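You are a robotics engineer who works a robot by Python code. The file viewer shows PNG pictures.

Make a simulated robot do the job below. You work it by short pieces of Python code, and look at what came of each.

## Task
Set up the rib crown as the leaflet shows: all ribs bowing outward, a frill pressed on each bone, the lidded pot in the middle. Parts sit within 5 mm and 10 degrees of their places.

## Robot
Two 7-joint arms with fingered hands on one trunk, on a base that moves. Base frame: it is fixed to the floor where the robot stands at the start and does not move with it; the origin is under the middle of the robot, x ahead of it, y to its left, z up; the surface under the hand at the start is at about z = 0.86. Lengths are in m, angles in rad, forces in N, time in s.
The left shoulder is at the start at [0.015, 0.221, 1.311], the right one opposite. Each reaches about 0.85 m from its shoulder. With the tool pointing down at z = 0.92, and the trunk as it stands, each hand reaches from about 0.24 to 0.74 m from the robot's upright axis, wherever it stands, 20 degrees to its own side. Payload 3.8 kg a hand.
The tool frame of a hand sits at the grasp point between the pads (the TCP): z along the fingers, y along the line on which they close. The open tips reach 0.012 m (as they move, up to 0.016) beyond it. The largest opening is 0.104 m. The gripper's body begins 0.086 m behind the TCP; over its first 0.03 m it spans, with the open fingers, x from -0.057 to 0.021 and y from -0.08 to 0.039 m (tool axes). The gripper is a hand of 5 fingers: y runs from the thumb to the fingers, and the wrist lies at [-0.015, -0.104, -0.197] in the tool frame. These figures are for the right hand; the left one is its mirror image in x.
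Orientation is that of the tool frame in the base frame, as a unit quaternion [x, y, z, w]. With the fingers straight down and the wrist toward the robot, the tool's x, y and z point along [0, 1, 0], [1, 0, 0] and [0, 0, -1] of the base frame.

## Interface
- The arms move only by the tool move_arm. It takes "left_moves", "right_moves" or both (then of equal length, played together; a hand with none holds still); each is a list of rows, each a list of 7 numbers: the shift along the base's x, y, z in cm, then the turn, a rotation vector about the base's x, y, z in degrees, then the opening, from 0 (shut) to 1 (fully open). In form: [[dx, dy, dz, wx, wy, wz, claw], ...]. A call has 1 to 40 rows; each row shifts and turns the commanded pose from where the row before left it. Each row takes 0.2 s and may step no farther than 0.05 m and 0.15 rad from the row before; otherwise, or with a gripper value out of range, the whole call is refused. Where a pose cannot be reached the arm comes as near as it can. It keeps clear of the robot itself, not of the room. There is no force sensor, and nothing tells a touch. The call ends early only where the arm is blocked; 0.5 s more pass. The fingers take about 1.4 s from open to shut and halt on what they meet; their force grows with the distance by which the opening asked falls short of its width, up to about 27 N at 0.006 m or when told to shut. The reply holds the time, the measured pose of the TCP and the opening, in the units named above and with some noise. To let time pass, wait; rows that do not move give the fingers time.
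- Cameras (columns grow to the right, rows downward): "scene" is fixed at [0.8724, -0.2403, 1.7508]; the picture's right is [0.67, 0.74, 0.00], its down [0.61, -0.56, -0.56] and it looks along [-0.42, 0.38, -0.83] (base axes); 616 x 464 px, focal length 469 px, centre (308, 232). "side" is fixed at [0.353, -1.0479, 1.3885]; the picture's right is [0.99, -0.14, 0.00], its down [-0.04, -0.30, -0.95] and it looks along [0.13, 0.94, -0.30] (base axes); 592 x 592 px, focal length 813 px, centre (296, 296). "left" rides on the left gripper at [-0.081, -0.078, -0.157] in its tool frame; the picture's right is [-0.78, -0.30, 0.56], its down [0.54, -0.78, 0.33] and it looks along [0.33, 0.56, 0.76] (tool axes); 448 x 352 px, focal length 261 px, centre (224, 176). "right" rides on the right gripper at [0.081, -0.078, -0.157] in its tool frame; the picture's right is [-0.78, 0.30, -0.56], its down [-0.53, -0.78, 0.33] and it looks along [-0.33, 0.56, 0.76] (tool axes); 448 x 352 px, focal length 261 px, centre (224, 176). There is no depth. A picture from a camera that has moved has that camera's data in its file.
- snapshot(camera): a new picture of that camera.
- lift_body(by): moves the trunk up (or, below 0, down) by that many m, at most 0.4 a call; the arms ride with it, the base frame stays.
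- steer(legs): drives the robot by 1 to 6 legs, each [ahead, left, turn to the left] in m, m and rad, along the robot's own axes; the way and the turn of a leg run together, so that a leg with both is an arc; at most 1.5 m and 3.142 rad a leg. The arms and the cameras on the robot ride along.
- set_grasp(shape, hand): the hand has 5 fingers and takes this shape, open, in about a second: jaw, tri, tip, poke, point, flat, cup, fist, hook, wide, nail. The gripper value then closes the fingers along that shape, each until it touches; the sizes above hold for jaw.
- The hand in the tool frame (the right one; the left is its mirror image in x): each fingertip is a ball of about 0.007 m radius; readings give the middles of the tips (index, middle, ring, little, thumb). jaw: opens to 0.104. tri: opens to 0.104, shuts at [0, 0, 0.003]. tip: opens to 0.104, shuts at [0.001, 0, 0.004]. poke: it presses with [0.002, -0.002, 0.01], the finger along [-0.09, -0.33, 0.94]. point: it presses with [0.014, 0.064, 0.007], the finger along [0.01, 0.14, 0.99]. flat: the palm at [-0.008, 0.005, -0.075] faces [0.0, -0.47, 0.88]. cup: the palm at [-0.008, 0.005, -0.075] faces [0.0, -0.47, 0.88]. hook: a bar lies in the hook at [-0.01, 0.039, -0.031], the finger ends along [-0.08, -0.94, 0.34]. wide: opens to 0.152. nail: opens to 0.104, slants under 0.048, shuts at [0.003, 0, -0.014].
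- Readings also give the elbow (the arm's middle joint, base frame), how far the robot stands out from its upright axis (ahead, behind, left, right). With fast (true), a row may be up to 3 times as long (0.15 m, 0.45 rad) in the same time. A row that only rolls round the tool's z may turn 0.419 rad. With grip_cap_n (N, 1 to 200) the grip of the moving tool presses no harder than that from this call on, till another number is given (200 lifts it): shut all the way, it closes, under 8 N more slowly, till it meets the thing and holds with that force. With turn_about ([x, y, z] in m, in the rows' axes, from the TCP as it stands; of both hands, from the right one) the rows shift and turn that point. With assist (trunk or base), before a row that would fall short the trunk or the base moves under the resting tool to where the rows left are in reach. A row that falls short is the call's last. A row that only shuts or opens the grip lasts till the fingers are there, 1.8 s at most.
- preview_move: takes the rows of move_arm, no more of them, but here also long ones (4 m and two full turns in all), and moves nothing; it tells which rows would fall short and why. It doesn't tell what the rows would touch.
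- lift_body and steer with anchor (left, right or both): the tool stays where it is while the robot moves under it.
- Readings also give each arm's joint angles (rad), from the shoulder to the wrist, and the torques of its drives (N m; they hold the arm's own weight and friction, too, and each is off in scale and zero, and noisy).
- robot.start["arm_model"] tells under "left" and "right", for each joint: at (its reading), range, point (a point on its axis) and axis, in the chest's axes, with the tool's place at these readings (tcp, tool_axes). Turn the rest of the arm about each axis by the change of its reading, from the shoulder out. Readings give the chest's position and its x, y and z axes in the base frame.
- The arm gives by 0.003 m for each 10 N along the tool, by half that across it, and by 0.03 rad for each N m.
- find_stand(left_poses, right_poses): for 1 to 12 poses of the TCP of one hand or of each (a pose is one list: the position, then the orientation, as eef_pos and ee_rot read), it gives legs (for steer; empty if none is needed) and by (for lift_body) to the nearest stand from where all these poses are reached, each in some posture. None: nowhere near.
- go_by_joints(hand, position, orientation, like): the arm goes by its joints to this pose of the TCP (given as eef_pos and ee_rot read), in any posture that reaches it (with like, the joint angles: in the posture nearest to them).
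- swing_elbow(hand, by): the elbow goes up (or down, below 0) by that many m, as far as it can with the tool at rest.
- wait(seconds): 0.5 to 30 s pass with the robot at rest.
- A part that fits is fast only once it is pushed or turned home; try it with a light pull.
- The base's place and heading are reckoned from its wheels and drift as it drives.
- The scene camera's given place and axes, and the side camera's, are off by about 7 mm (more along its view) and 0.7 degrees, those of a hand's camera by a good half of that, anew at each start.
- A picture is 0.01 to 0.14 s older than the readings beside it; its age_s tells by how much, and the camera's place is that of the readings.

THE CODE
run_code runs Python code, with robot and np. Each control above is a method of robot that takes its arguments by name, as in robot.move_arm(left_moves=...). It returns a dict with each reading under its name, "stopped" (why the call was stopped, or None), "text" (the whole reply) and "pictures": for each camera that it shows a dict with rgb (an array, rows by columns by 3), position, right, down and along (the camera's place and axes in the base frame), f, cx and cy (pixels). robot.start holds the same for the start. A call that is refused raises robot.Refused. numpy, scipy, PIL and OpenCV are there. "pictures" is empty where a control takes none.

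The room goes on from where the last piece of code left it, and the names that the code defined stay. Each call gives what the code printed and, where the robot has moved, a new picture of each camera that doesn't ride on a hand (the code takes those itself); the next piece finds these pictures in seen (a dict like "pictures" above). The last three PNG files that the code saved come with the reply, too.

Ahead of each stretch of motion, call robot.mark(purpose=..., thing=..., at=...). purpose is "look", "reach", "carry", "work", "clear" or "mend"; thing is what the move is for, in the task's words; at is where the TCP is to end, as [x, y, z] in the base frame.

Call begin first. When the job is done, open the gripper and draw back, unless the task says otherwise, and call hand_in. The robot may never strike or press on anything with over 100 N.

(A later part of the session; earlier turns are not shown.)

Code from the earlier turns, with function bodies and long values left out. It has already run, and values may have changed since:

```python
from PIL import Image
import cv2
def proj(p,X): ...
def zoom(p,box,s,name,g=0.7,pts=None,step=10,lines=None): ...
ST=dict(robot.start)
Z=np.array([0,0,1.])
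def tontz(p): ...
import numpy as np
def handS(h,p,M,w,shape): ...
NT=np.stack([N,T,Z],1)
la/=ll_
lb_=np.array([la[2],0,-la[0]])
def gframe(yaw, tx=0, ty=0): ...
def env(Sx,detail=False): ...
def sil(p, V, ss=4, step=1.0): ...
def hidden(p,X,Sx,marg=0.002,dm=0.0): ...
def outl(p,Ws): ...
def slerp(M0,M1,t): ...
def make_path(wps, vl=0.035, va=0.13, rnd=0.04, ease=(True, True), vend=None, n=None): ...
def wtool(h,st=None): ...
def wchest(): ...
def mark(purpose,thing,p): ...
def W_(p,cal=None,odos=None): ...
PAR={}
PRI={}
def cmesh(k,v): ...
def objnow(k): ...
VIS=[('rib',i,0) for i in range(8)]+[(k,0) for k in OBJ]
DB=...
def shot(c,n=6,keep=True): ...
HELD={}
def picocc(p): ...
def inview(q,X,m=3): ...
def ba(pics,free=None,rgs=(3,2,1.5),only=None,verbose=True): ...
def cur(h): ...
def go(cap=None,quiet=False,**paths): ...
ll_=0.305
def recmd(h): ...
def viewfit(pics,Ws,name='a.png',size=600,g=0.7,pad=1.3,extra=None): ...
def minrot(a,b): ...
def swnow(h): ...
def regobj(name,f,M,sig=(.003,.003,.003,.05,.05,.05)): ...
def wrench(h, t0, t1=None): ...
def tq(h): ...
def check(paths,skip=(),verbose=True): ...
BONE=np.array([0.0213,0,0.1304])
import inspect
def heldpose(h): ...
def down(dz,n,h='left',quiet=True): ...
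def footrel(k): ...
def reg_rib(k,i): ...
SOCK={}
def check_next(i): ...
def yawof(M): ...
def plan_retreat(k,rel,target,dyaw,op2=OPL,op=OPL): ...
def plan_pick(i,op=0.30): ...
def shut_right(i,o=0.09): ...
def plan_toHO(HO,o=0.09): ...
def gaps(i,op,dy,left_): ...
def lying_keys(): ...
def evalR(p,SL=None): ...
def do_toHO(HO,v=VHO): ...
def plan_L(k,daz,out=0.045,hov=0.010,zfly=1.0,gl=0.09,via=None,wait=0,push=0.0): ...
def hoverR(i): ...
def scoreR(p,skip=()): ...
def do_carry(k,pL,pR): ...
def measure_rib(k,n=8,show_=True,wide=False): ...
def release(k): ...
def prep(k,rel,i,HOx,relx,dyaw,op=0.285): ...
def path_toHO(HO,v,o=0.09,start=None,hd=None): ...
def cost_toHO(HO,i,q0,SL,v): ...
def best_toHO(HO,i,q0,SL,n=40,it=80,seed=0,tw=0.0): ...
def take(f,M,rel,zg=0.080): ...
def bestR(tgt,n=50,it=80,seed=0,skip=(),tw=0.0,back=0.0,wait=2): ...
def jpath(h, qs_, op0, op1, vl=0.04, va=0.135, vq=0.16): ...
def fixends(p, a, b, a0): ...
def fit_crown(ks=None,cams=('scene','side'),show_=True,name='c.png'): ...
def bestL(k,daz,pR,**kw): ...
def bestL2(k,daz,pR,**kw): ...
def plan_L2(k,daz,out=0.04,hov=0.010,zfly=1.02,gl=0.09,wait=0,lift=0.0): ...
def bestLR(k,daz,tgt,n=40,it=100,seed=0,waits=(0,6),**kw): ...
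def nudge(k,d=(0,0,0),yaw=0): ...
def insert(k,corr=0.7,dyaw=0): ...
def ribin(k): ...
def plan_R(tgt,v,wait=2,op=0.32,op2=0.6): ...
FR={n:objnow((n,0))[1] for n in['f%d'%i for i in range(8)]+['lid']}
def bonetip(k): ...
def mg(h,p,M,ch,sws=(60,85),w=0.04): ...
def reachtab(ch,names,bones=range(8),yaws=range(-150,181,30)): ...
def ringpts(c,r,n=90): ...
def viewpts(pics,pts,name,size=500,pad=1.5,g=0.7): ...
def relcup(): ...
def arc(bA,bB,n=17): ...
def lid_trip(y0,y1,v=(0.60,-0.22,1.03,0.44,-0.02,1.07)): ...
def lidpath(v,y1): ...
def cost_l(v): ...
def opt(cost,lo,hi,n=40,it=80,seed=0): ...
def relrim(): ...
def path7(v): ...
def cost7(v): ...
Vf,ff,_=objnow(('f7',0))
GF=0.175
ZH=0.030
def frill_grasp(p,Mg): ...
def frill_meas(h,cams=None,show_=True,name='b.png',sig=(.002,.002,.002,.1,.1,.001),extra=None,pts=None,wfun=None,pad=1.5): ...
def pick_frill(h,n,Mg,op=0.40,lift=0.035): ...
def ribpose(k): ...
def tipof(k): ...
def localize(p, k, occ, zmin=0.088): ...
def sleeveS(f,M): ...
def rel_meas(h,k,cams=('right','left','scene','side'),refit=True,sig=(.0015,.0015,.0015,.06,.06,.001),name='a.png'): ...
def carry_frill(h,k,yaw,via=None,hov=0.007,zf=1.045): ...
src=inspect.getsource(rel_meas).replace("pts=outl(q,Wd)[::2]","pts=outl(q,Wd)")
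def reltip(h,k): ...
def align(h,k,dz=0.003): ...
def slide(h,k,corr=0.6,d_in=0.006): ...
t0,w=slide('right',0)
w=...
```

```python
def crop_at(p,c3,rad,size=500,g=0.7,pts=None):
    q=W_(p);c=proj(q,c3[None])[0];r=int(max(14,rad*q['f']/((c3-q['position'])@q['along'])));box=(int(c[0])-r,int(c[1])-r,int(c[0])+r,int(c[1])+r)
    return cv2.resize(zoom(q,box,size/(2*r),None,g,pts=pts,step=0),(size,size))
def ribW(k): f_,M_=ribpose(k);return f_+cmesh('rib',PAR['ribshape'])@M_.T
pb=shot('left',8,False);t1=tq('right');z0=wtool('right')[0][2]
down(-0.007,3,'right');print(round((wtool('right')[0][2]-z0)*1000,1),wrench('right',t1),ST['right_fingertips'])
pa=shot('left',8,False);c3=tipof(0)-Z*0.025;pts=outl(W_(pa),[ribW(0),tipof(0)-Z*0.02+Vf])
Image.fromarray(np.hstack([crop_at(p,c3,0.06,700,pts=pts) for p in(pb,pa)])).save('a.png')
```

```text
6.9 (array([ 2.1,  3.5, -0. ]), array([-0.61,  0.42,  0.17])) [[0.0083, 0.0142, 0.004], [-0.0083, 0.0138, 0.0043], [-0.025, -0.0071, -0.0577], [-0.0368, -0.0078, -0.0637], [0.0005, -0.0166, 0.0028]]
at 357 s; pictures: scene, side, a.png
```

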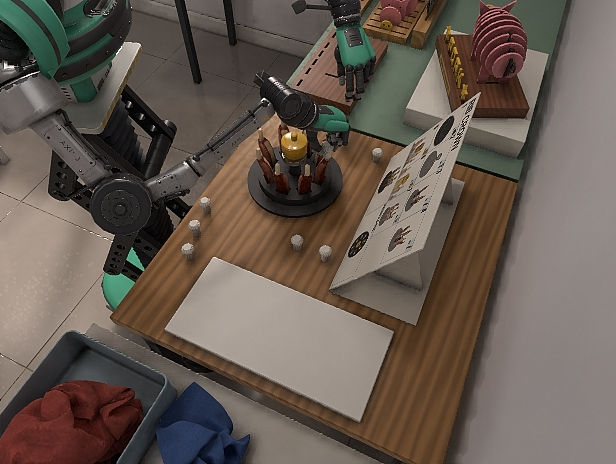

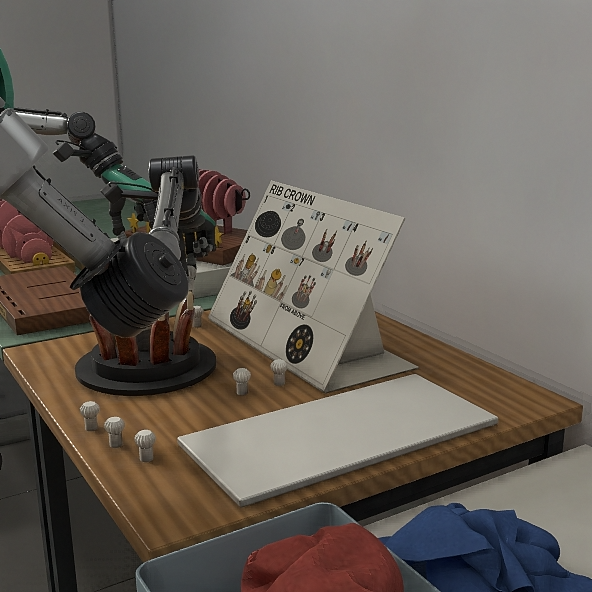

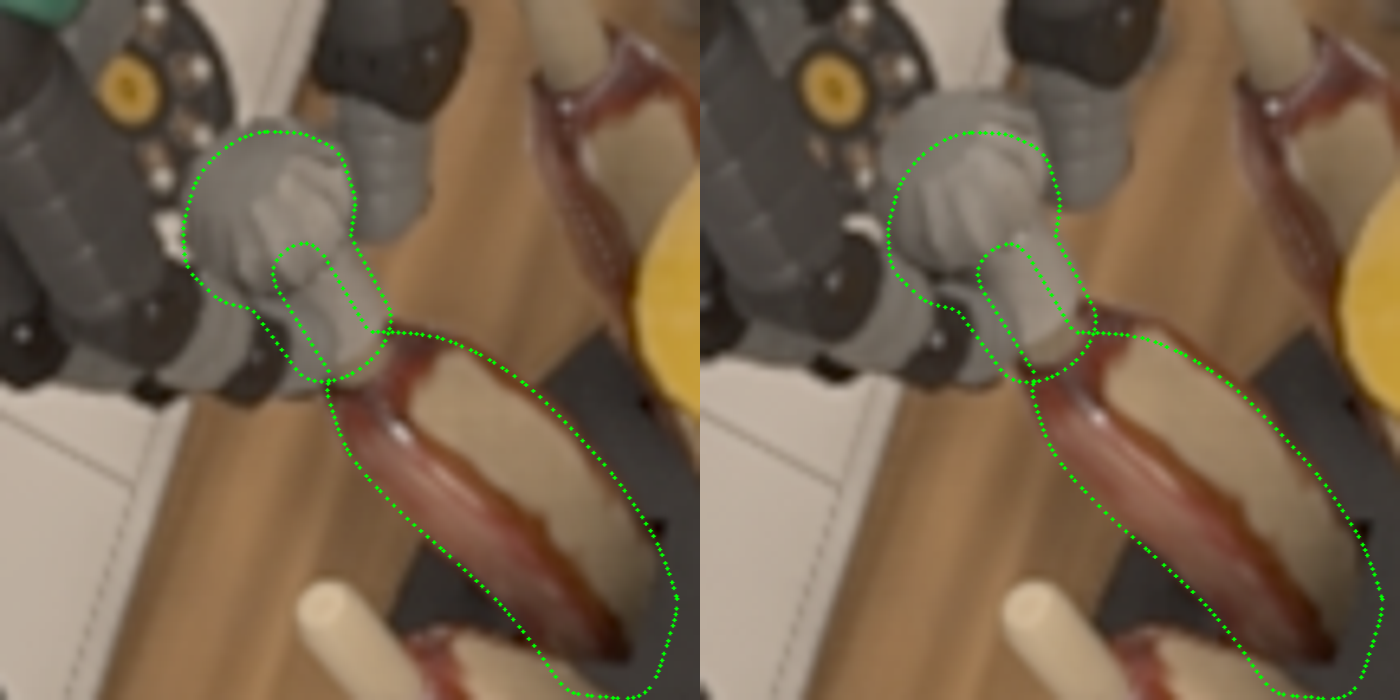

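```python
print(PAR['leaf'],la,lb_,ll_)
def leafimg(p,u0,u1,t0_,t1_,ppm=4000):
    q=W_(p);us=np.arange(u1,u0,-1/ppm);ts=np.arange(t1_,t0_,-1/ppm);U,Tt=np.meshgrid(us,ts,indexing='ij')
    P=np.stack([0.556+U*la[0],Tt,0.865+U*la[2]],-1).reshape(-1,3)@NT.T;uv=proj(q,P).reshape(*U.shape,2).astype(np.float32)-0.5
    return np.clip(cv2.remap(p['rgb'].astype(np.float32),uv[...,0],uv[...,1],cv2.INTER_LANCZOS4),0,255).astype(np.uint8)
def leafres(p,u,t):
    q=W_(p);P=np.array([[0.556+u*la[0],t,0.865+u*la[2]],[0.556+(u+.01)*la[0],t,0.865+(u+.01)*la[2]],[0.556+u*la[0],t+.01,0.865+u*la[2]]])@NT.T
    if not inview(q,P).all() or hidden(q,P[:1],picocc(p),0.0)[0]: return 0
    a=proj(q,P);return np.linalg.svd(a[1:]-a[0])[1].min()
cand=[p for p in DB if p['cam'] in('left','right')]+[pa,shot('right',8,False)]
ims=[]
for u,t in((0.13,-0.04),(0.05,0.2),(0.13,0.04)):
    r=[leafres(p,u,t) for p in cand];i=int(np.argmax(r));print(u,t,np.round(sorted(r)[-3:],1),cand[i]['cam'],cand[i]['st']['t'])
    ims.append(leafimg(cand[i],u-0.055,u+0.055,t-0.06,t+0.06,5000)[:545,:595])
Image.fromarray(np.hstack(ims)).save('a.png')
```

```text
[0.554  0.0907 0.8652 0.5272 0.0114 0.4208 0.3012] [0.5008 0.     0.8656] [ 0.8656  0.     -0.5008] 0.305
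0.13 -0.04 [6.8 7.6 9. ] right 62.6
0.05 0.2 [4.7 5.9 5.9] left 345.4
0.13 0.04 [7.4 7.5 8.8] right 356.8
at 357 s; pictures: a.png
```

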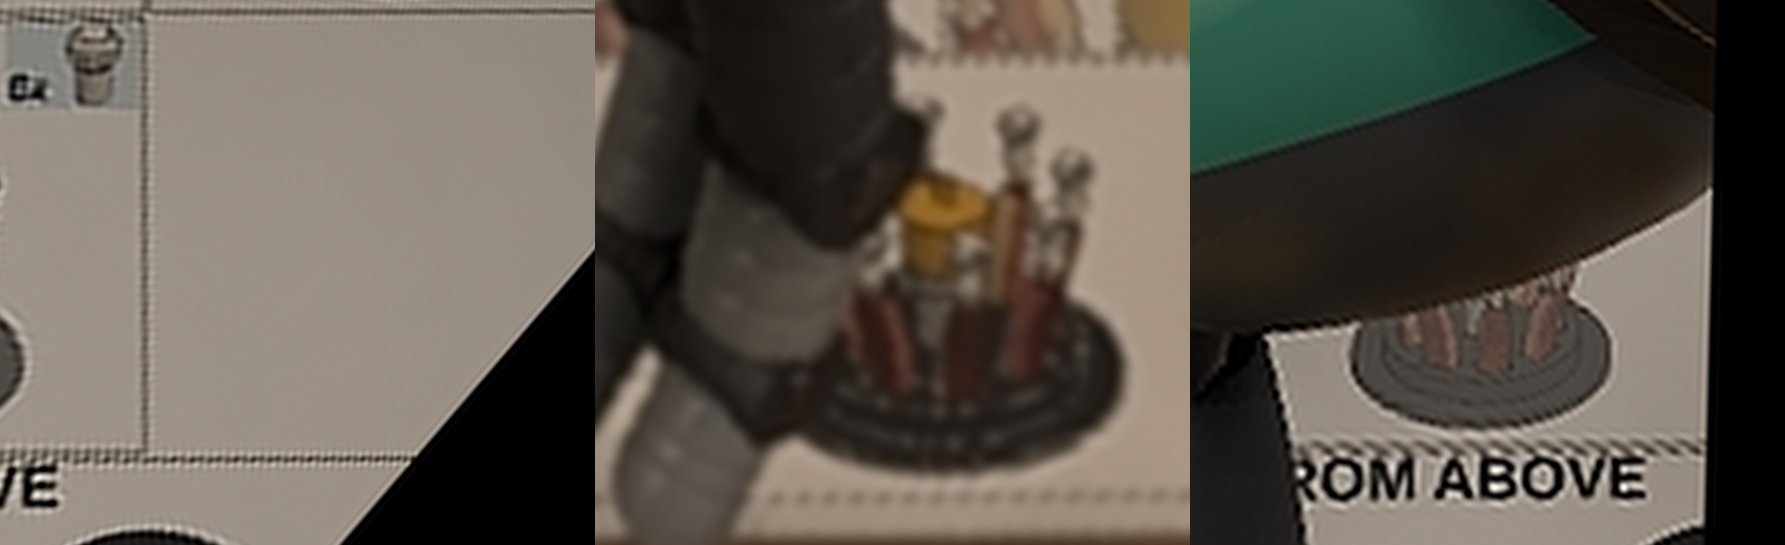

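```python
import inspect
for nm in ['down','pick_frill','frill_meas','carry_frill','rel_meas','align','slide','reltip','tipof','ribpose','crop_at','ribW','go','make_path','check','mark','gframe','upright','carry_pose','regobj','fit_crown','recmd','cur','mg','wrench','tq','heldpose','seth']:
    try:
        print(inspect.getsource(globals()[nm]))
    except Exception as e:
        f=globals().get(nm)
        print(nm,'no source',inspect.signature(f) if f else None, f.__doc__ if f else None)
print(GF,ZH)
print(cur('right'),cur('left'))
```

```text
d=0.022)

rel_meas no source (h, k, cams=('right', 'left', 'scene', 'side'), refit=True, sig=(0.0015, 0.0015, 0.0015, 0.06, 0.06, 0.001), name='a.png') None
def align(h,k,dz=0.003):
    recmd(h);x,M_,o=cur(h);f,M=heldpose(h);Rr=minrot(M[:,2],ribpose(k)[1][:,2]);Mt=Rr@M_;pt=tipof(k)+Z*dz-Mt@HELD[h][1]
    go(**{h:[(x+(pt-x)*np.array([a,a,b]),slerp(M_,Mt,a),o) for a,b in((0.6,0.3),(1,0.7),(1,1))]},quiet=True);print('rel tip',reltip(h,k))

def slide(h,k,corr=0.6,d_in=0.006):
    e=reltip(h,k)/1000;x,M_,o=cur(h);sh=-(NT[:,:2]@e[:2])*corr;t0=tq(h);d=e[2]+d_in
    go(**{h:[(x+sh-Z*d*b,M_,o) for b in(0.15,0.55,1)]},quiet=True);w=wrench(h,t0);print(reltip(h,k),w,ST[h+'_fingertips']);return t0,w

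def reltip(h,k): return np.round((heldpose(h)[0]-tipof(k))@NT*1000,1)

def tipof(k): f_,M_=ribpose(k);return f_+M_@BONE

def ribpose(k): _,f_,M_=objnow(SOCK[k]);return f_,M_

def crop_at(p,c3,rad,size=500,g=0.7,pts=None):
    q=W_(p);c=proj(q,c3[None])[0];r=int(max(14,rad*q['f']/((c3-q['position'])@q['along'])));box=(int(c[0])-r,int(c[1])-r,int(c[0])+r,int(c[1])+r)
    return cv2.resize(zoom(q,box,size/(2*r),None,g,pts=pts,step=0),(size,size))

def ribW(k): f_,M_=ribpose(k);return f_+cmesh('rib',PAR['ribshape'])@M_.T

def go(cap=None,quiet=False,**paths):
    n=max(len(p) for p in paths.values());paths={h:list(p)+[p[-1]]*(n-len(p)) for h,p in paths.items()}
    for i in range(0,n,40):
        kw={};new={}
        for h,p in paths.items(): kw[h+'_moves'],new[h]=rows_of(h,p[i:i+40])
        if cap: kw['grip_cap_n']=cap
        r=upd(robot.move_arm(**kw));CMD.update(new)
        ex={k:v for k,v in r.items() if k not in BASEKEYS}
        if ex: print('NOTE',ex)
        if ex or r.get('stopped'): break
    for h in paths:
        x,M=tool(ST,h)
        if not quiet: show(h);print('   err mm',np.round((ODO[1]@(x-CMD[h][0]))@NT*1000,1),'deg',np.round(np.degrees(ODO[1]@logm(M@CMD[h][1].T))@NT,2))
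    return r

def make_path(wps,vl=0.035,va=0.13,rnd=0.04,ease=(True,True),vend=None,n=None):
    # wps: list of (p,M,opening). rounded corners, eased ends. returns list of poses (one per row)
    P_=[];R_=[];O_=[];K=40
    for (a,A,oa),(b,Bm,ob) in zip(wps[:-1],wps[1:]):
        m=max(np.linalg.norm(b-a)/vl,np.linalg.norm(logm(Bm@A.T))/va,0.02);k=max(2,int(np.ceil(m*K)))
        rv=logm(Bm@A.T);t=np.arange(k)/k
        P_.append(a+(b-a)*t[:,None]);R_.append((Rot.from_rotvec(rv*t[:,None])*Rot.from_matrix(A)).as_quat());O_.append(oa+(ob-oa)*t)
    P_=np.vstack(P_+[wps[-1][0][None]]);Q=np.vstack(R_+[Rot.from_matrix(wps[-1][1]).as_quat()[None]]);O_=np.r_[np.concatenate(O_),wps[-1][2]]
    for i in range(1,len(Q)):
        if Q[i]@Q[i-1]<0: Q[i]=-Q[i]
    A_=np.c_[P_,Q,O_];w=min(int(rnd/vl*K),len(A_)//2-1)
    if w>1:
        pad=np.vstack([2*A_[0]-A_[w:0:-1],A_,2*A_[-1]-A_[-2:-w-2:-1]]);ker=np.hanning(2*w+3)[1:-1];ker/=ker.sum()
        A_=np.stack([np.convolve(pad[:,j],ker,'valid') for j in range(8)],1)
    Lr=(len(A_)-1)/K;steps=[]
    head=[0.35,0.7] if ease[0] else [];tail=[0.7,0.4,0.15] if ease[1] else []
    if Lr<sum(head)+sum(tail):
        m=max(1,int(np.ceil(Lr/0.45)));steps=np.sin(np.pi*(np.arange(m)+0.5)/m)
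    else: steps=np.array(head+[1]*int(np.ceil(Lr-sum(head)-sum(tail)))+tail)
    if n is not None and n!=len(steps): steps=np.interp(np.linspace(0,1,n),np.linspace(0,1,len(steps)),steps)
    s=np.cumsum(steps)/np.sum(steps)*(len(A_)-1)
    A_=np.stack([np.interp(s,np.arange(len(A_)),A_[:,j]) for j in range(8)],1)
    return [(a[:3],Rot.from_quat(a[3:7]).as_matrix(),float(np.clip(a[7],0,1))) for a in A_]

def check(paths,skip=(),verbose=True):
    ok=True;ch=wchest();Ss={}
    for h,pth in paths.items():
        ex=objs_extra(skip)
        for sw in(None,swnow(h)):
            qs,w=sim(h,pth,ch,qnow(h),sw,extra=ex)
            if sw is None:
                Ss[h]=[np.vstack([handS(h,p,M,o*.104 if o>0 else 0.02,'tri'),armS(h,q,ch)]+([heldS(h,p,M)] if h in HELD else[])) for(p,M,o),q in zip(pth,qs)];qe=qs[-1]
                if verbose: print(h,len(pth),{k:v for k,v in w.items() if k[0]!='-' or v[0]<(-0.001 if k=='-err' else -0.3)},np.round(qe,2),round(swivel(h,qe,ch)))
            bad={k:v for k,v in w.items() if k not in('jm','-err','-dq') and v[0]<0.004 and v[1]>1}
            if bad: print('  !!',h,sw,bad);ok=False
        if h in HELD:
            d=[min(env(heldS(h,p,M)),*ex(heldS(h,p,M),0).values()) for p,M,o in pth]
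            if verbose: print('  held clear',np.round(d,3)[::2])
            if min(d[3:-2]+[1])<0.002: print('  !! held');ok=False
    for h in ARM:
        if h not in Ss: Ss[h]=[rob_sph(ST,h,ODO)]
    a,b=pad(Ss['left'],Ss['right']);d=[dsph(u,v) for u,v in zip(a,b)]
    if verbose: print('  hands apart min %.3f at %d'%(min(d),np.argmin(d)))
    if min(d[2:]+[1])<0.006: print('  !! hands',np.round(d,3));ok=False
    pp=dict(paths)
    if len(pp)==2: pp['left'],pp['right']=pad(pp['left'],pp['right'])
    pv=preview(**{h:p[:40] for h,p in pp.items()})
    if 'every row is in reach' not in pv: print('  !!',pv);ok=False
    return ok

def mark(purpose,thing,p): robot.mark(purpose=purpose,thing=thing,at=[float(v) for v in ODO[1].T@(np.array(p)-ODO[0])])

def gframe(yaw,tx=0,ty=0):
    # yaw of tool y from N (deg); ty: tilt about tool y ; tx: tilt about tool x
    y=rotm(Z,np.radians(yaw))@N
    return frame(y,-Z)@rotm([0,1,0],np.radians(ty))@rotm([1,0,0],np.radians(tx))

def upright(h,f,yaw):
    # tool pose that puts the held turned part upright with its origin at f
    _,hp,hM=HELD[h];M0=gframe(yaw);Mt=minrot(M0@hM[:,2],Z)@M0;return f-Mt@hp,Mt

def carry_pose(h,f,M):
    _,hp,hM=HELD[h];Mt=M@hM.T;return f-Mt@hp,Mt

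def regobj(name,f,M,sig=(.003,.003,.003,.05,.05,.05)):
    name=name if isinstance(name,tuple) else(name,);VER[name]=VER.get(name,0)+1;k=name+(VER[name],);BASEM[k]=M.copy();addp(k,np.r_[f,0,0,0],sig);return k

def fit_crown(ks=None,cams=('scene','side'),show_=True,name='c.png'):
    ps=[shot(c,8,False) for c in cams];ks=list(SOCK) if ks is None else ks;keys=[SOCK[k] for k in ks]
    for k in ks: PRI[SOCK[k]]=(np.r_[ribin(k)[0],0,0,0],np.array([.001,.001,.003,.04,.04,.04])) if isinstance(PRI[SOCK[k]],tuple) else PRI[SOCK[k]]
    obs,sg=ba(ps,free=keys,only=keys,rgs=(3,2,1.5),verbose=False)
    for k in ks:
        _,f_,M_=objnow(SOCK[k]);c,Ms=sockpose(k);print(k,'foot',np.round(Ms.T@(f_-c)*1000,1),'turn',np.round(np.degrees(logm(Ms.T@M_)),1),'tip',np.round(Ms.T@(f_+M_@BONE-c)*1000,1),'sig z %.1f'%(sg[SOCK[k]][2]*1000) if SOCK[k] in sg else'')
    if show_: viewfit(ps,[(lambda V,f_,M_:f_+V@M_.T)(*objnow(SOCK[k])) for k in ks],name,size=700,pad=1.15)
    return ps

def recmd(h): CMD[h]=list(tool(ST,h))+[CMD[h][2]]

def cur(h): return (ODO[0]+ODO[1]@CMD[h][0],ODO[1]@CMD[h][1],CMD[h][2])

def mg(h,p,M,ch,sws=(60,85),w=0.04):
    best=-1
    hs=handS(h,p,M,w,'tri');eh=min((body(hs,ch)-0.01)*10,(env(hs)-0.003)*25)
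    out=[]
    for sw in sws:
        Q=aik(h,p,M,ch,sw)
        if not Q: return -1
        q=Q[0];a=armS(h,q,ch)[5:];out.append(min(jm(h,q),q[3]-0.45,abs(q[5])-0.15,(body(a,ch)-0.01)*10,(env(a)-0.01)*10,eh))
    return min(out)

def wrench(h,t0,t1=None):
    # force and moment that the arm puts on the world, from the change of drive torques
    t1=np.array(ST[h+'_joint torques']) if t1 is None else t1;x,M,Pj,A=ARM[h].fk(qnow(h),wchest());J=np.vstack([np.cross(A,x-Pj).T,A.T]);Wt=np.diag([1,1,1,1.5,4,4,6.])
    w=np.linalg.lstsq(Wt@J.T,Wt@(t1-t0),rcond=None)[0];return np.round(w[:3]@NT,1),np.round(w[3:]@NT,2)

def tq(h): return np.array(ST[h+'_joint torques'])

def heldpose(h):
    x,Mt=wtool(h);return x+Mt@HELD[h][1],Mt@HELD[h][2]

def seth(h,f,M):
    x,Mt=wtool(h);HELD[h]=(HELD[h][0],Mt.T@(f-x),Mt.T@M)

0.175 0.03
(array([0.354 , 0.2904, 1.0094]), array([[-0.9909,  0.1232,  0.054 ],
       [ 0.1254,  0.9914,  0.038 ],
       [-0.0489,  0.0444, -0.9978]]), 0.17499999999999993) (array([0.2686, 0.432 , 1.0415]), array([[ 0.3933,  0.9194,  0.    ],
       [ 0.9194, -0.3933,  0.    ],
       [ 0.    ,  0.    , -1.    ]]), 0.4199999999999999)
at 357 s; pictures: none, as the robot has not moved
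```

```python
x,M_,o=cur('right')
mark('work','frill',x-Z*0.0065)
t0=tq('right');down(0.0065,3,'right');print(wrench('right',t0),wtool('right')[0])
x,M_,o=cur('right')
mark('clear','frill',x+Z*0.055)
go(right=[(x,M_,0.40)],quiet=True)
HELD.pop('right')
go(right=make_path([(x,M_,0.40),(x+Z*0.055,M_,0.40)],vl=0.025),quiet=True)
ps=fit_crown([0,1,7],show_=False)
kf=regobj('f7',tipof(0)-Z*0.0185,ribpose(0)[1],sig=(.002,.002,.004,.06,.06,.001))
print(kf, VIS)
```

```text
(array([ 1.3,  1.2, -0.1]), array([-0.3 ,  0.29,  0.02])) [0.3531 0.289  1.0035]
0 foot [  0.2   0.1 -24.5] turn [-0.2 -1.5 -5.3] tip [ 18.   -1.3 106.4] sig z 2.4
1 foot [  0.1  -0.2 -25.8] turn [0.2 0.2 0.2] tip [ 21.9  -0.5 104.5] sig z 2.2
7 foot [ -0.1   0.2 -22.7] turn [-0.1  0.2 -1.6] tip [ 21.7  -0.1 107.6] sig z 1.0
('f7', 1) [('f0', 0), ('f1', 0), ('f2', 0), ('f3', 0), ('f4', 0), ('f5', 0), ('f6', 0), ('stand', 3), ('rib', 101, 1), ('rib', 107, 1), ('rib', 103, 1), ('rib', 105, 1), ('rib', 102, 1), ('rib', 100, 1), ('rib', 104, 1), ('rib', 106, 1), ('pot', 1), ('lid', 1)]
at 360 s; pictures: scene, side
```

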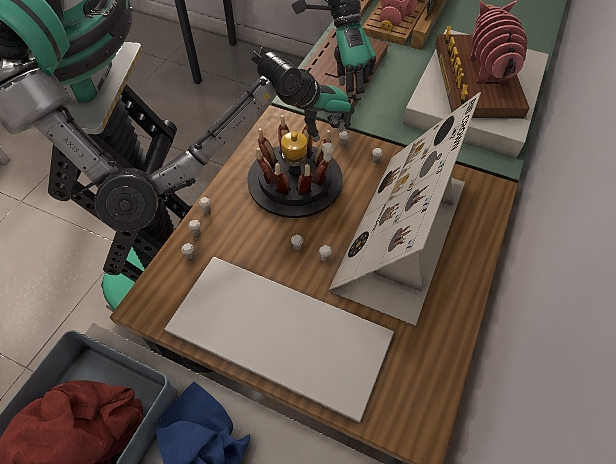

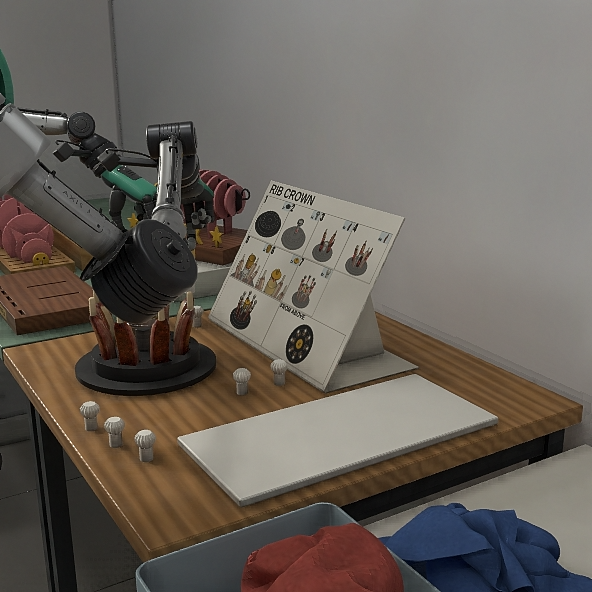

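```python
pr=shot('right',8,False);pl=shot('left',8,False);psc=shot('scene',8,False)
obs,sg=ba([pr,pl,psc],free=[kf,SOCK[0]],only=[kf,SOCK[0]],rgs=(3,2,1.5),verbose=False) if False else (None,None)
c3=tipof(0)
ims=[crop_at(p,c3,0.05,450) for p in (pr,pl,psc)]
Image.fromarray(np.hstack(ims)).save('a.png')
```

```text
at 360 s; pictures: a.png
```

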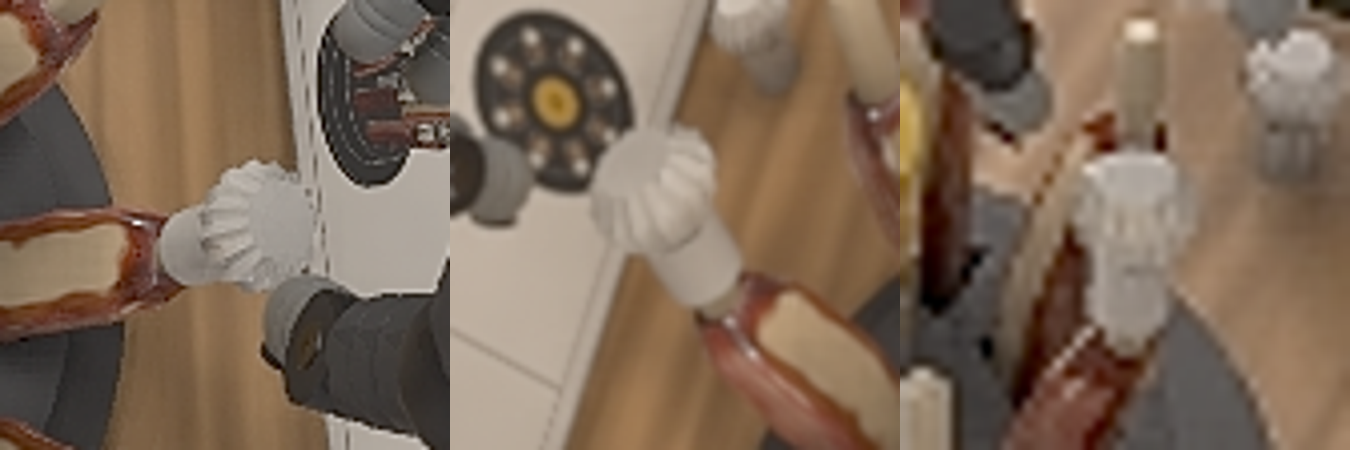

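```python
VIS.append(kf);FK={0:kf}
obs,sg=ba([pr,pl,psc],rgs=(3,2,1.5))
print({k:np.round(v*1000,1) for k,v in sg.items() if k in (kf,SOCK[0])})
_,f_,M_=objnow(kf);print('frill rel tip',np.round((f_-tipof(0))@NT*1000,1),np.round(M_[:,2]@NT,3),np.round(ribpose(0)[1][:,2]@NT,3))
viewfit([pr,pl,psc],[f_+Vf@M_.T,ribW(0)],'a.png',size=500,pad=1.1)
for k in range(8): print(k,np.round(tontz(tipof(k)),4))
print(Vf.reshape(-1,3).min(0),Vf.reshape(-1,3).max(0),PAR[('shape','frill')],BONE)
```

```text
right 360.4 701 med 0.20 | left 360.4 903 med 0.22 | scene 360.4 1085 med 0.13 | 
{('rib', 100, 1): array([ 0.7,  0.6,  1. ,  8.5,  9.7, 25.3])}
frill rel tip [ -1.5   2.7 -17.6] [-0.026  0.004  1.   ] [-0.017 -0.018  1.   ]
0 [0.4417 0.1259 1.0018]
1 [0.4182 0.1876 1.0013]
2 [0.357  0.2125 1.0018]
3 [0.2996 0.1886 1.0017]
4 [0.2743 0.1245 1.001 ]
5 [0.2983 0.0699 1.0006]
6 [0.3582 0.0455 1.001 ]
7 [0.4188 0.0705 1.0011]
[-0.0135 -0.0135  0.    ] [0.0135 0.0135 0.0385] [0.0184 0.0193 0.0262 0.0306 0.0341 0.0384 0.0087 0.0093 0.0097 0.0124 0.0135 0.0117 0.0086] [0.0213 0.     0.1304]
at 360 s; pictures: a.png
```

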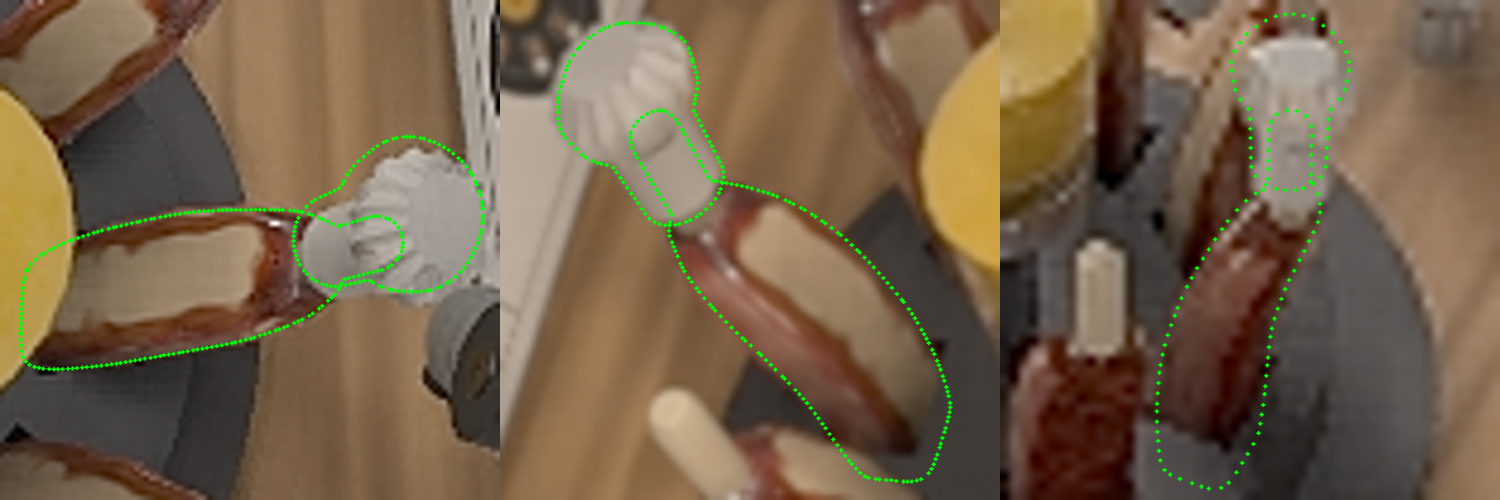

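```python
PAR[kf][2]-=0.002
ps=[shot(c,8,False) for c in ('right','left','scene','side')]
obs,sg=ba(ps,rgs=(4,3,2,1.5))
print({k:np.round(v*1000,1) for k,v in sg.items() if k in (kf,SOCK[0])})
_,f_,M_=objnow(kf);print('frill rel tip',np.round((f_-tipof(0))@NT*1000,1),np.round(M_[:,2]@NT,3),np.round(ribpose(0)[1][:,2]@NT,3),f_[2],tipof(0)[2])
viewfit(ps[:3],[f_+Vf@M_.T,ribW(0)],'a.png',size=500,pad=1.1)
for k in range(8): print(k,np.round(tontz(tipof(k)),4))
for n in FR: 
    if (n,0) in VIS: print(n,np.round(tontz(objnow((n,0))[1]),4))
```

```text
right 360.4 733 med 0.22 | left 360.4 937 med 0.22 | scene 360.4 1101 med 0.15 | side 360.4 987 med 0.13 | 
{('rib', 100, 1): array([ 0.7,  0.6,  1.1,  9. , 11.4, 25.2]), ('f7', 1): array([ 0.5,  0.5,  0.8, 11.9, 14.3,  1. ])}
frill rel tip [ -0.1   1.2 -17. ] [ 0.01  -0.007  1.   ] [-0.008 -0.027  1.   ] 0.9830245419672183 1.0000461172649275
0 [0.4423 0.125  1.    ]
1 [0.4183 0.1872 1.0012]
2 [0.3573 0.2119 1.002 ]
3 [0.3003 0.1875 1.0008]
4 [0.277  0.121  1.0036]
5 [0.3018 0.0694 0.9958]
6 [0.3585 0.0458 1.0012]
7 [0.4189 0.0705 1.0012]
f0 [ 0.2086 -0.0431  0.8614]
f1 [ 0.2222 -0.1097  0.8614]
f2 [ 0.2438 -0.1691  0.8614]
f3 [ 0.4495 -0.0483  0.8614]
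f4 [ 0.5173 -0.0476  0.8614]
f5 [0.4175 0.2968 0.8614]
f6 [0.5182 0.2768 0.8614]
at 360 s; pictures: a.png
```

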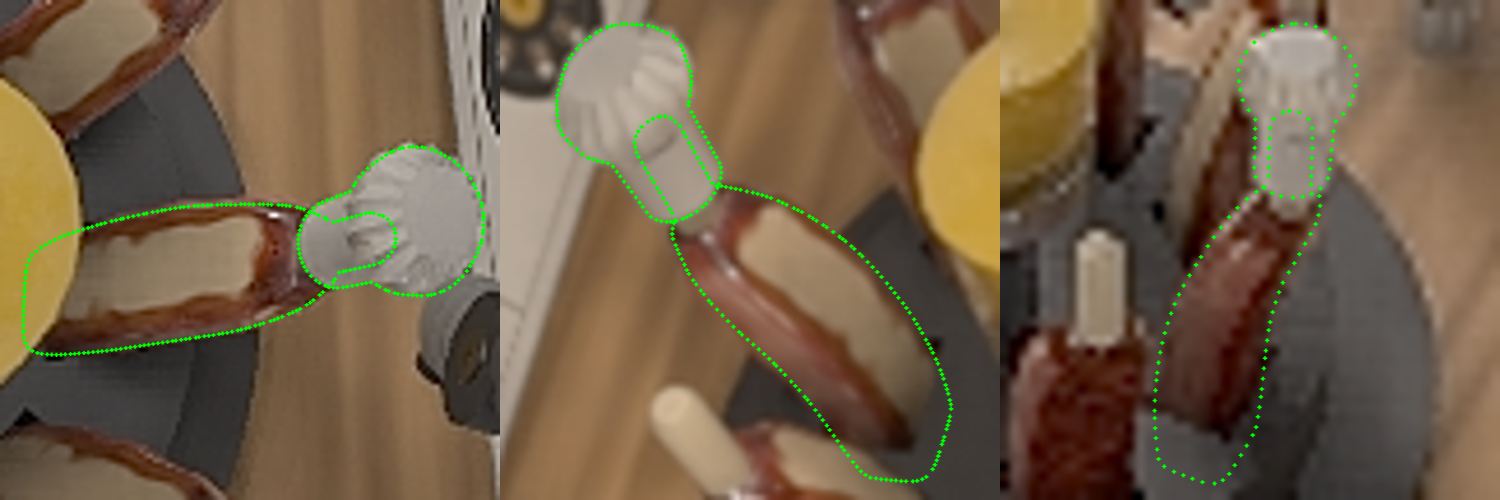

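```python
ch=wchest()
for k in (4,5):
    PAR[SOCK[k]]=PRI[SOCK[k]][0].copy() if False else PAR[SOCK[k]]
print({k:(PRI[SOCK[k]][0].round(4),PRI[SOCK[k]][1].round(4)) for k in (0,4,5)},PAR[SOCK[4]],PAR[SOCK[5]])
for h,n,ys in(('right','f4',(0,30,45,60,75,90)),('right','f3',(30,60,75,90,105,120)),('right','f2',(105,120,135,150)),('right','f1',(120,135,150,165)),('right','f0',(120,135,150,165)),('left','f5',(-60,-45,-30,0)),('left','f6',(-30,-15,0,15,30)),('left','f0',(-120,-105,-90,-75)),('left','f1',(-105,-90,-75,-60))):
    p=objnow((n,0))[1]
    print(h,n,[(y,round(min(mg(h,frill_grasp(p,gframe(y))+Z*dz,gframe(y),ch,sws=(sw,)) for dz in(0,0.08)),2)) for y in ys for sw in((45,) if h=='right' else(80,))])
print(swnow('right'),swnow('left'))
```

```text
{0: (array([0.3388, 0.2834, 0.8714, 0.    , 0.    , 0.    ]), array([0.001, 0.001, 0.003, 0.04 , 0.04 , 0.04 ])), 4: (array([0.2215, 0.2326, 0.8714, 0.    , 0.    , 0.    ]), array([0.001, 0.001, 0.003, 0.04 , 0.04 , 0.04 ])), 5: (array([0.2566, 0.1986, 0.8714, 0.    , 0.    , 0.    ]), array([0.001, 0.001, 0.003, 0.04 , 0.04 , 0.04 ]))} [0.2214 0.232  0.8728 0.033  0.0488 0.0184] [ 0.2568  0.198   0.8649 -0.0207  0.0203 -0.0166]
right f4 [(0, 0.37), (30, 0.36), (45, 0.42), (60, 0.49), (75, 0.49), (90, 0.55)]
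right f3 [(30, 0.53), (60, 0.55), (75, 0.55), (90, 0.55), (105, 0.51), (120, 0.37)]
right f2 [(105, 0.24), (120, 0.23), (135, 0.11), (150, -0.0)]
right f1 [(120, 0.23), (135, 0.25), (150, 0.13), (165, 0.01)]
right f0 [(120, 0.22), (135, 0.3), (150, 0.26), (165, 0.13)]
left f5 [(-60, np.float64(0.43)), (-45, 0.55), (-30, np.float64(0.49)), (0, 0.55)]
left f6 [(-30, np.float64(-0.18)), (-15, np.float64(0.22)), (0, np.float64(0.35)), (15, 0.34), (30, np.float64(0.33))]
left f0 [(-120, 0.54), (-105, 0.55), (-90, np.float64(0.38)), (-75, np.float64(0.19))]
left f1 [(-105, 0.39), (-90, np.float64(0.45)), (-75, np.float64(0.31)), (-60, np.float64(0.22))]
39.770761599968026 89.84170982436252
at 360 s; pictures: none, as the robot has not moved
```

```python
for k in (4,5): PAR[SOCK[k]]=PRI[SOCK[k]][0].copy()
def hoverpose(n,yaw,z=0.05):
    Mg=gframe(yaw);return frill_grasp(objnow((n,0))[1],Mg)+Z*z,Mg
def to_frill(h,n,yaw,op=0.40,z=0.05,via=None,zf=1.06):
    x,M_,o=cur(h);pe,Mg=hoverpose(n,yaw,z);d=(pe-x)*[1,1,0];L=np.linalg.norm(d)
    W=[(x,M_,o)]
    if via is not None: W+=[(v,slerp(M_,Mg,a),op) for v,a in via]
    else: W+=[(np.r_[(x+d*0.75)[:2],max(zf-0.015,pe[2])],slerp(M_,Mg,0.75),op)]
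    W+=[(pe+Z*0.035,Mg,op),(pe,Mg,op)]
    return make_path(W,vl=0.04,va=0.135,rnd=0.025)
recmd('right');recmd('left')
pr_=to_frill('right','f4',60)
pe,Mg=hoverpose('f5',-45);pl_=make_path([cur('left'),(pe,Mg,0.40)],vl=0.03,n=None)
print(check({'right':pr_,'left':pl_}))
```

```text
right 10 {'parts': (0.021, 1), 'jm': (0.703, 0)} [ 0.44  0.67 -0.46  1.49  1.05 -1.05 -0.48] 49
left 6 {'parts': (0.033, 5), 'jm': (0.982, 3)} [ 1.2   0.66 -1.58  1.23  1.83 -0.72 -0.79] 91
  hands apart min 0.093 at 0
True
at 360 s; pictures: scene, side
```

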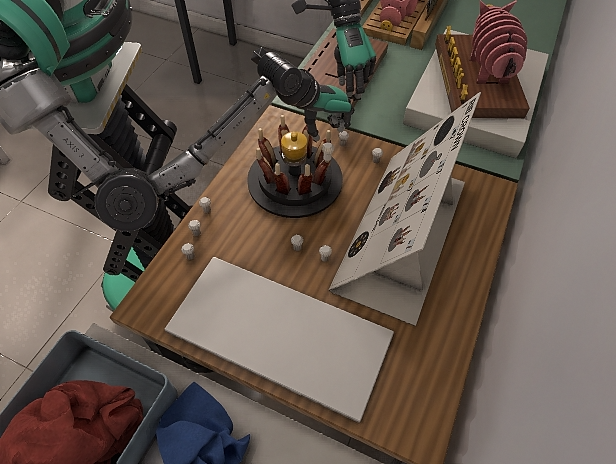

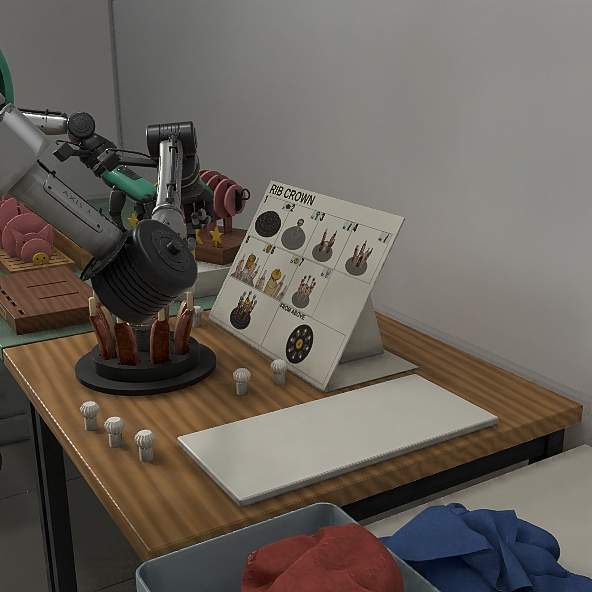

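```python
mark('reach','frill',pr_[-1][0])
go(right=pr_,left=pl_)
ps=[shot(c,8,False) for c in ('right','left','scene','side')]
b4={n:tontz(objnow((n,0))[1]) for n in('f4','f5')}
obs,sg=ba(ps,free=[('f4',0),('f5',0)],only=[('f4',0),('f5',0)])
for n in('f4','f5'): print(n,np.round((tontz(objnow((n,0))[1])-b4[n])*1000,1),np.round(sg[(n,0)]*1000,1))
ims=[]
for p,n in((ps[0],'f4'),(ps[1],'f5')):
    V,f_,M_=objnow((n,0));q=W_(p);Wd=f_+V@M_.T;idx,_=sil(q,Wd,step=1.5)
    ims.append(crop_at(p,f_+Z*0.03,0.06,500,pts=proj(q,Wd.reshape(-1,3)[idx])))
Image.fromarray(np.hstack(ims)).save('a.png')
_=fit_crown()
```

```text
right t 362.9 ntz [ 0.5183 -0.05    0.9434] w 0.0395 q [ 0.43  0.67 -0.45  1.49  1.05 -1.04 -0.48] sw 49 chest z 1.3463
   err mm [ 1.3 -2.  -1.5] deg [ 0.1  -0.05  0.03]
left t 362.9 ntz [0.4184 0.2966 0.9447] w 0.042 q [ 1.2   0.65 -1.58  1.23  1.83 -0.72 -0.78] sw 91 chest z 1.3463
   err mm [ 1.3 -0.6 -0.2] deg [-0.11 -0.02  0.15]
right 362.9 61 med 0.42 | left 362.9 56 med 0.19 | scene 362.9 47 med 0.31 | side 362.9 44 med 0.16 | 
f4 [-0.3 -0.8  0. ] [0.2 0.2]
f5 [-0.6  0.3  0. ] [0.2 0.2]
Traceback (most recent call last):
  File "code190", line 10, in <module>
    ims.append(crop_at(p,f_+Z*0.03,0.06,500,pts=proj(q,Wd.reshape(-1,3)[idx])))
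               ~~~~~~~^^^^^^^^^^^^^^^^^^^^^^^^^^^^^^^^^^^^^^^^^^^^^^^^^^^^^^^^
  File "code179", line 3, in crop_at
    return cv2.resize(zoom(q,box,size/(2*r),None,g,pts=pts,step=0),(size,size))
                      ~~~~^^^^^^^^^^^^^^^^^^^^^^^^^^^^^^^^^^^^^^^^
  File "code4", line 22, in zoom
    for q in np.reshape(proj(p,pts),(-1,2)):
                        ~~~~^^^^^^^
  File "code3", line 9, in proj
    X=np.asarray(X,float)-p['position']
      ~~~~~~~~~~~~~~~~~~~^~~~~~~~~~~~~~
ValueError: operands could not be broadcast together with shapes (67,2) (3,)
at 363 s; pictures: scene, side
```

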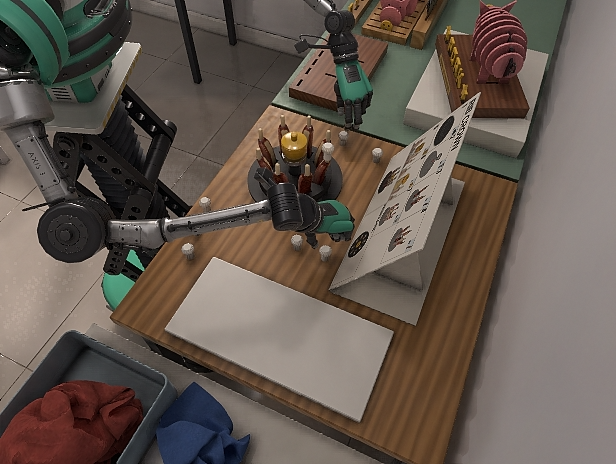

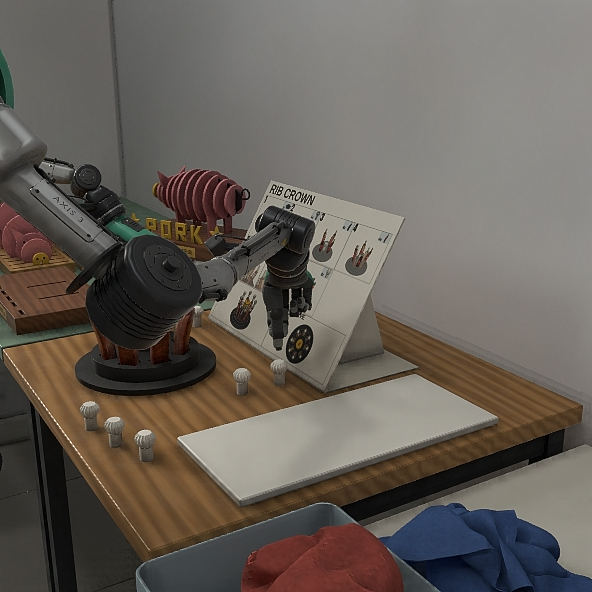

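```python
def ovl(p,keys,c3,rad=0.06,size=500):
    q=W_(p);pts=[]
    for k in keys:
        V,f_,M_=objnow(k) if not isinstance(k,np.ndarray) else(k,np.zeros(3),np.eye(3));Wd=f_+V@M_.T;idx,_=sil(q,Wd,step=1.5);pts.append(Wd.reshape(-1,3)[idx])
    return crop_at(p,c3,rad,size,pts=np.vstack(pts))
Image.fromarray(np.hstack([ovl(p,[(n,0)],objnow((n,0))[1]+Z*0.03) for p,n in((ps[0],'f4'),(ps[1],'f5'))])).save('a.png')
for h,n,y in(('right','f4',60),('left','f5',-45)):
    Mg=gframe(y);c=frill_grasp(objnow((n,0))[1],Mg)
    print(check({h:make_path([cur(h),(c+Z*0.02,Mg,0.4),(c,Mg,0.4)],vl=0.022,rnd=0.008)},skip=[(n,0)]),env(handS(h,c,Mg,0.042,'tri')))
```

```text
right 5 {'table': (0.025, 4), 'leaflet': (0.023, 4), 'prop': (0.025, 4), 'parts': (0.036, 4), 'jm': (0.973, 0)} [ 0.41  0.62 -0.48  1.37  1.05 -0.95 -0.57] 49
  hands apart min 0.272 at 0
True 0.022817441835604038
left 5 {'table': (0.025, 4), 'jm': (0.984, 4)} [ 1.1   0.58 -1.56  1.09  1.87 -0.68 -0.92] 90
  hands apart min 0.275 at 0
True 0.02494153439813796
at 363 s; pictures: scene, side, a.png
```

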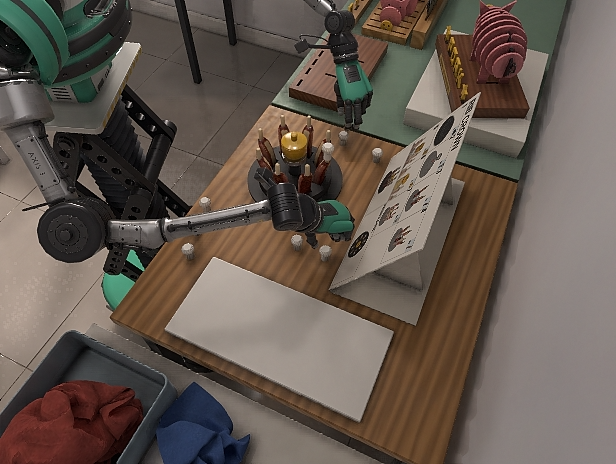

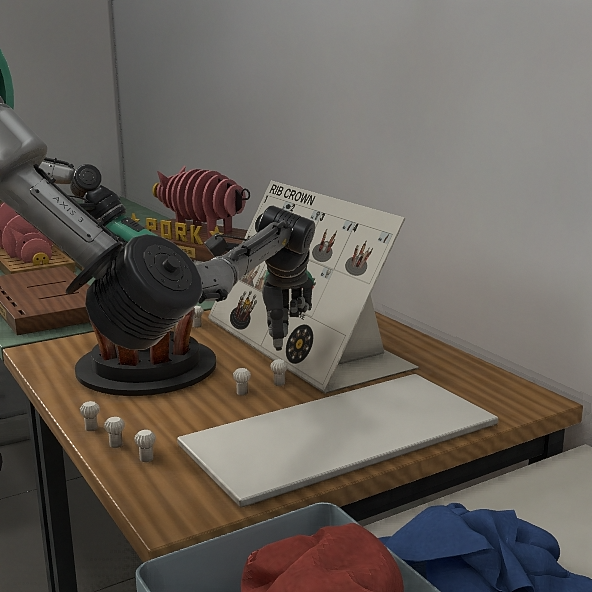

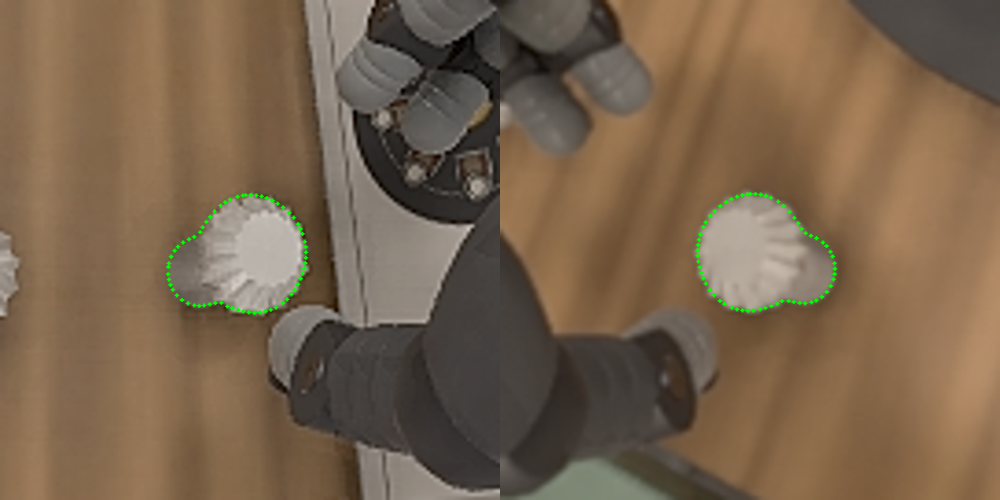

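```python
def pick_frills(jobs,op=0.40,lift=0.035):
    # jobs: {hand:(name,Mg)}
    P={};C={}
    for h,(n,Mg) in jobs.items():
        p=objnow((n,0))[1];C[h]=frill_grasp(p,Mg);recmd(h);P[h]=make_path([cur(h),(C[h]+Z*0.02,Mg,op),(C[h],Mg,op)],vl=0.022,rnd=0.008)
    h0=list(jobs)[0];mark('reach','frill',C[h0]);go(**P,quiet=True);Wt={}
    for h,(n,Mg) in jobs.items():
        p=objnow((n,0))[1];x,Mt=wtool(h);Wt[h]=(x,Mt);g=Mt.T@(p+Z*ZH-x)*1000;print(h,'head in tool',np.round(g,1));assert abs(g[0])<3 and abs(g[1])<3.5 and 0<g[2]<7
    go(**{h:[(C[h],jobs[h][1],GF)] for h in jobs},cap=200,quiet=True)
    for h,(n,Mg) in jobs.items():
        p=objnow((n,0))[1];x,Mt=Wt[h];print(ST[h+'_grip_width'],ST[h+'_fingertips'])
        HELD[h]=('frill',Mt.T@(np.r_[(x+Mt@[0,0.0005,0.0035])[:2],p[2]]*0.7+p*0.3-x),Mt.T);VIS.remove((n,0))
    if lift:
        mark('carry','frill',C[h0]+Z*lift);go(**{h:make_path([(C[h],jobs[h][1],GF),(C[h]+Z*lift,jobs[h][1],GF)],vl=0.02) for h in jobs},quiet=True)
        for h in jobs: print(ST[h+'_grip_width'],ST[h+'_fingertips'])
Image.fromarray(cv2.resize(ps[0]['rgb'].astype(np.uint8),None,fx=2.5,fy=2.5,interpolation=cv2.INTER_CUBIC)).save('c.png')
pick_frills({'left':('f5',gframe(-45)),'right':('f4',gframe(60))})
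_=frill_meas('left',name='a.png');_=frill_meas('right',name='b.png')
```

```text
left head in tool [0.8 0.1 5.3]
right head in tool [-2.6 -0.7  2.6]
0.0211 [[-0.0094, 0.0153, 0.0026], [0.0087, 0.0173, 0.0023], [0.0251, -0.0066, -0.0619], [0.0368, -0.0084, -0.067], [-0.0003, -0.0157, 0.0022]]
0.0196 [[0.0075, 0.0137, 0.0034], [-0.0083, 0.0171, 0.0037], [-0.0252, -0.0078, -0.062], [-0.0358, -0.0073, -0.0686], [0.0008, -0.0183, 0.0032]]
0.0209 [[-0.0086, 0.0179, 0.004], [0.0086, 0.0158, 0.0035], [0.0254, -0.004, -0.0649], [0.0369, -0.0065, -0.0697], [-0.0003, -0.0158, 0.0016]]
0.0197 [[0.0089, 0.0133, 0.0026], [-0.0083, 0.0171, 0.0037], [-0.0247, -0.005, -0.0654], [-0.0361, -0.0059, -0.07], [0.0002, -0.0179, 0.0031]]
in left origin [ 1.4  5.1 38.2] axis [-0.025 -0.249 -0.968] [('left', 51, 0.19), ('scene', 20, 0.15), ('side', 0, 0)] [0.5 0.3 0.6] [0.8 1.  0.1] [0.51, 0.49, 0.49, 0.49, 0.48]
in right origin [-2.6 -0.4 32.3] axis [-0.01  -0.017 -1.   ] [('right', 49, 0.15), ('scene', 13, 0.19), ('side', 38, 0.28)] [0.3 0.4 0.4] [1.  0.7 0.1] [0.55, 0.54, 0.54, 0.54, 0.54]
at 367 s; pictures: scene, side, c.png, a.png, b.png
```

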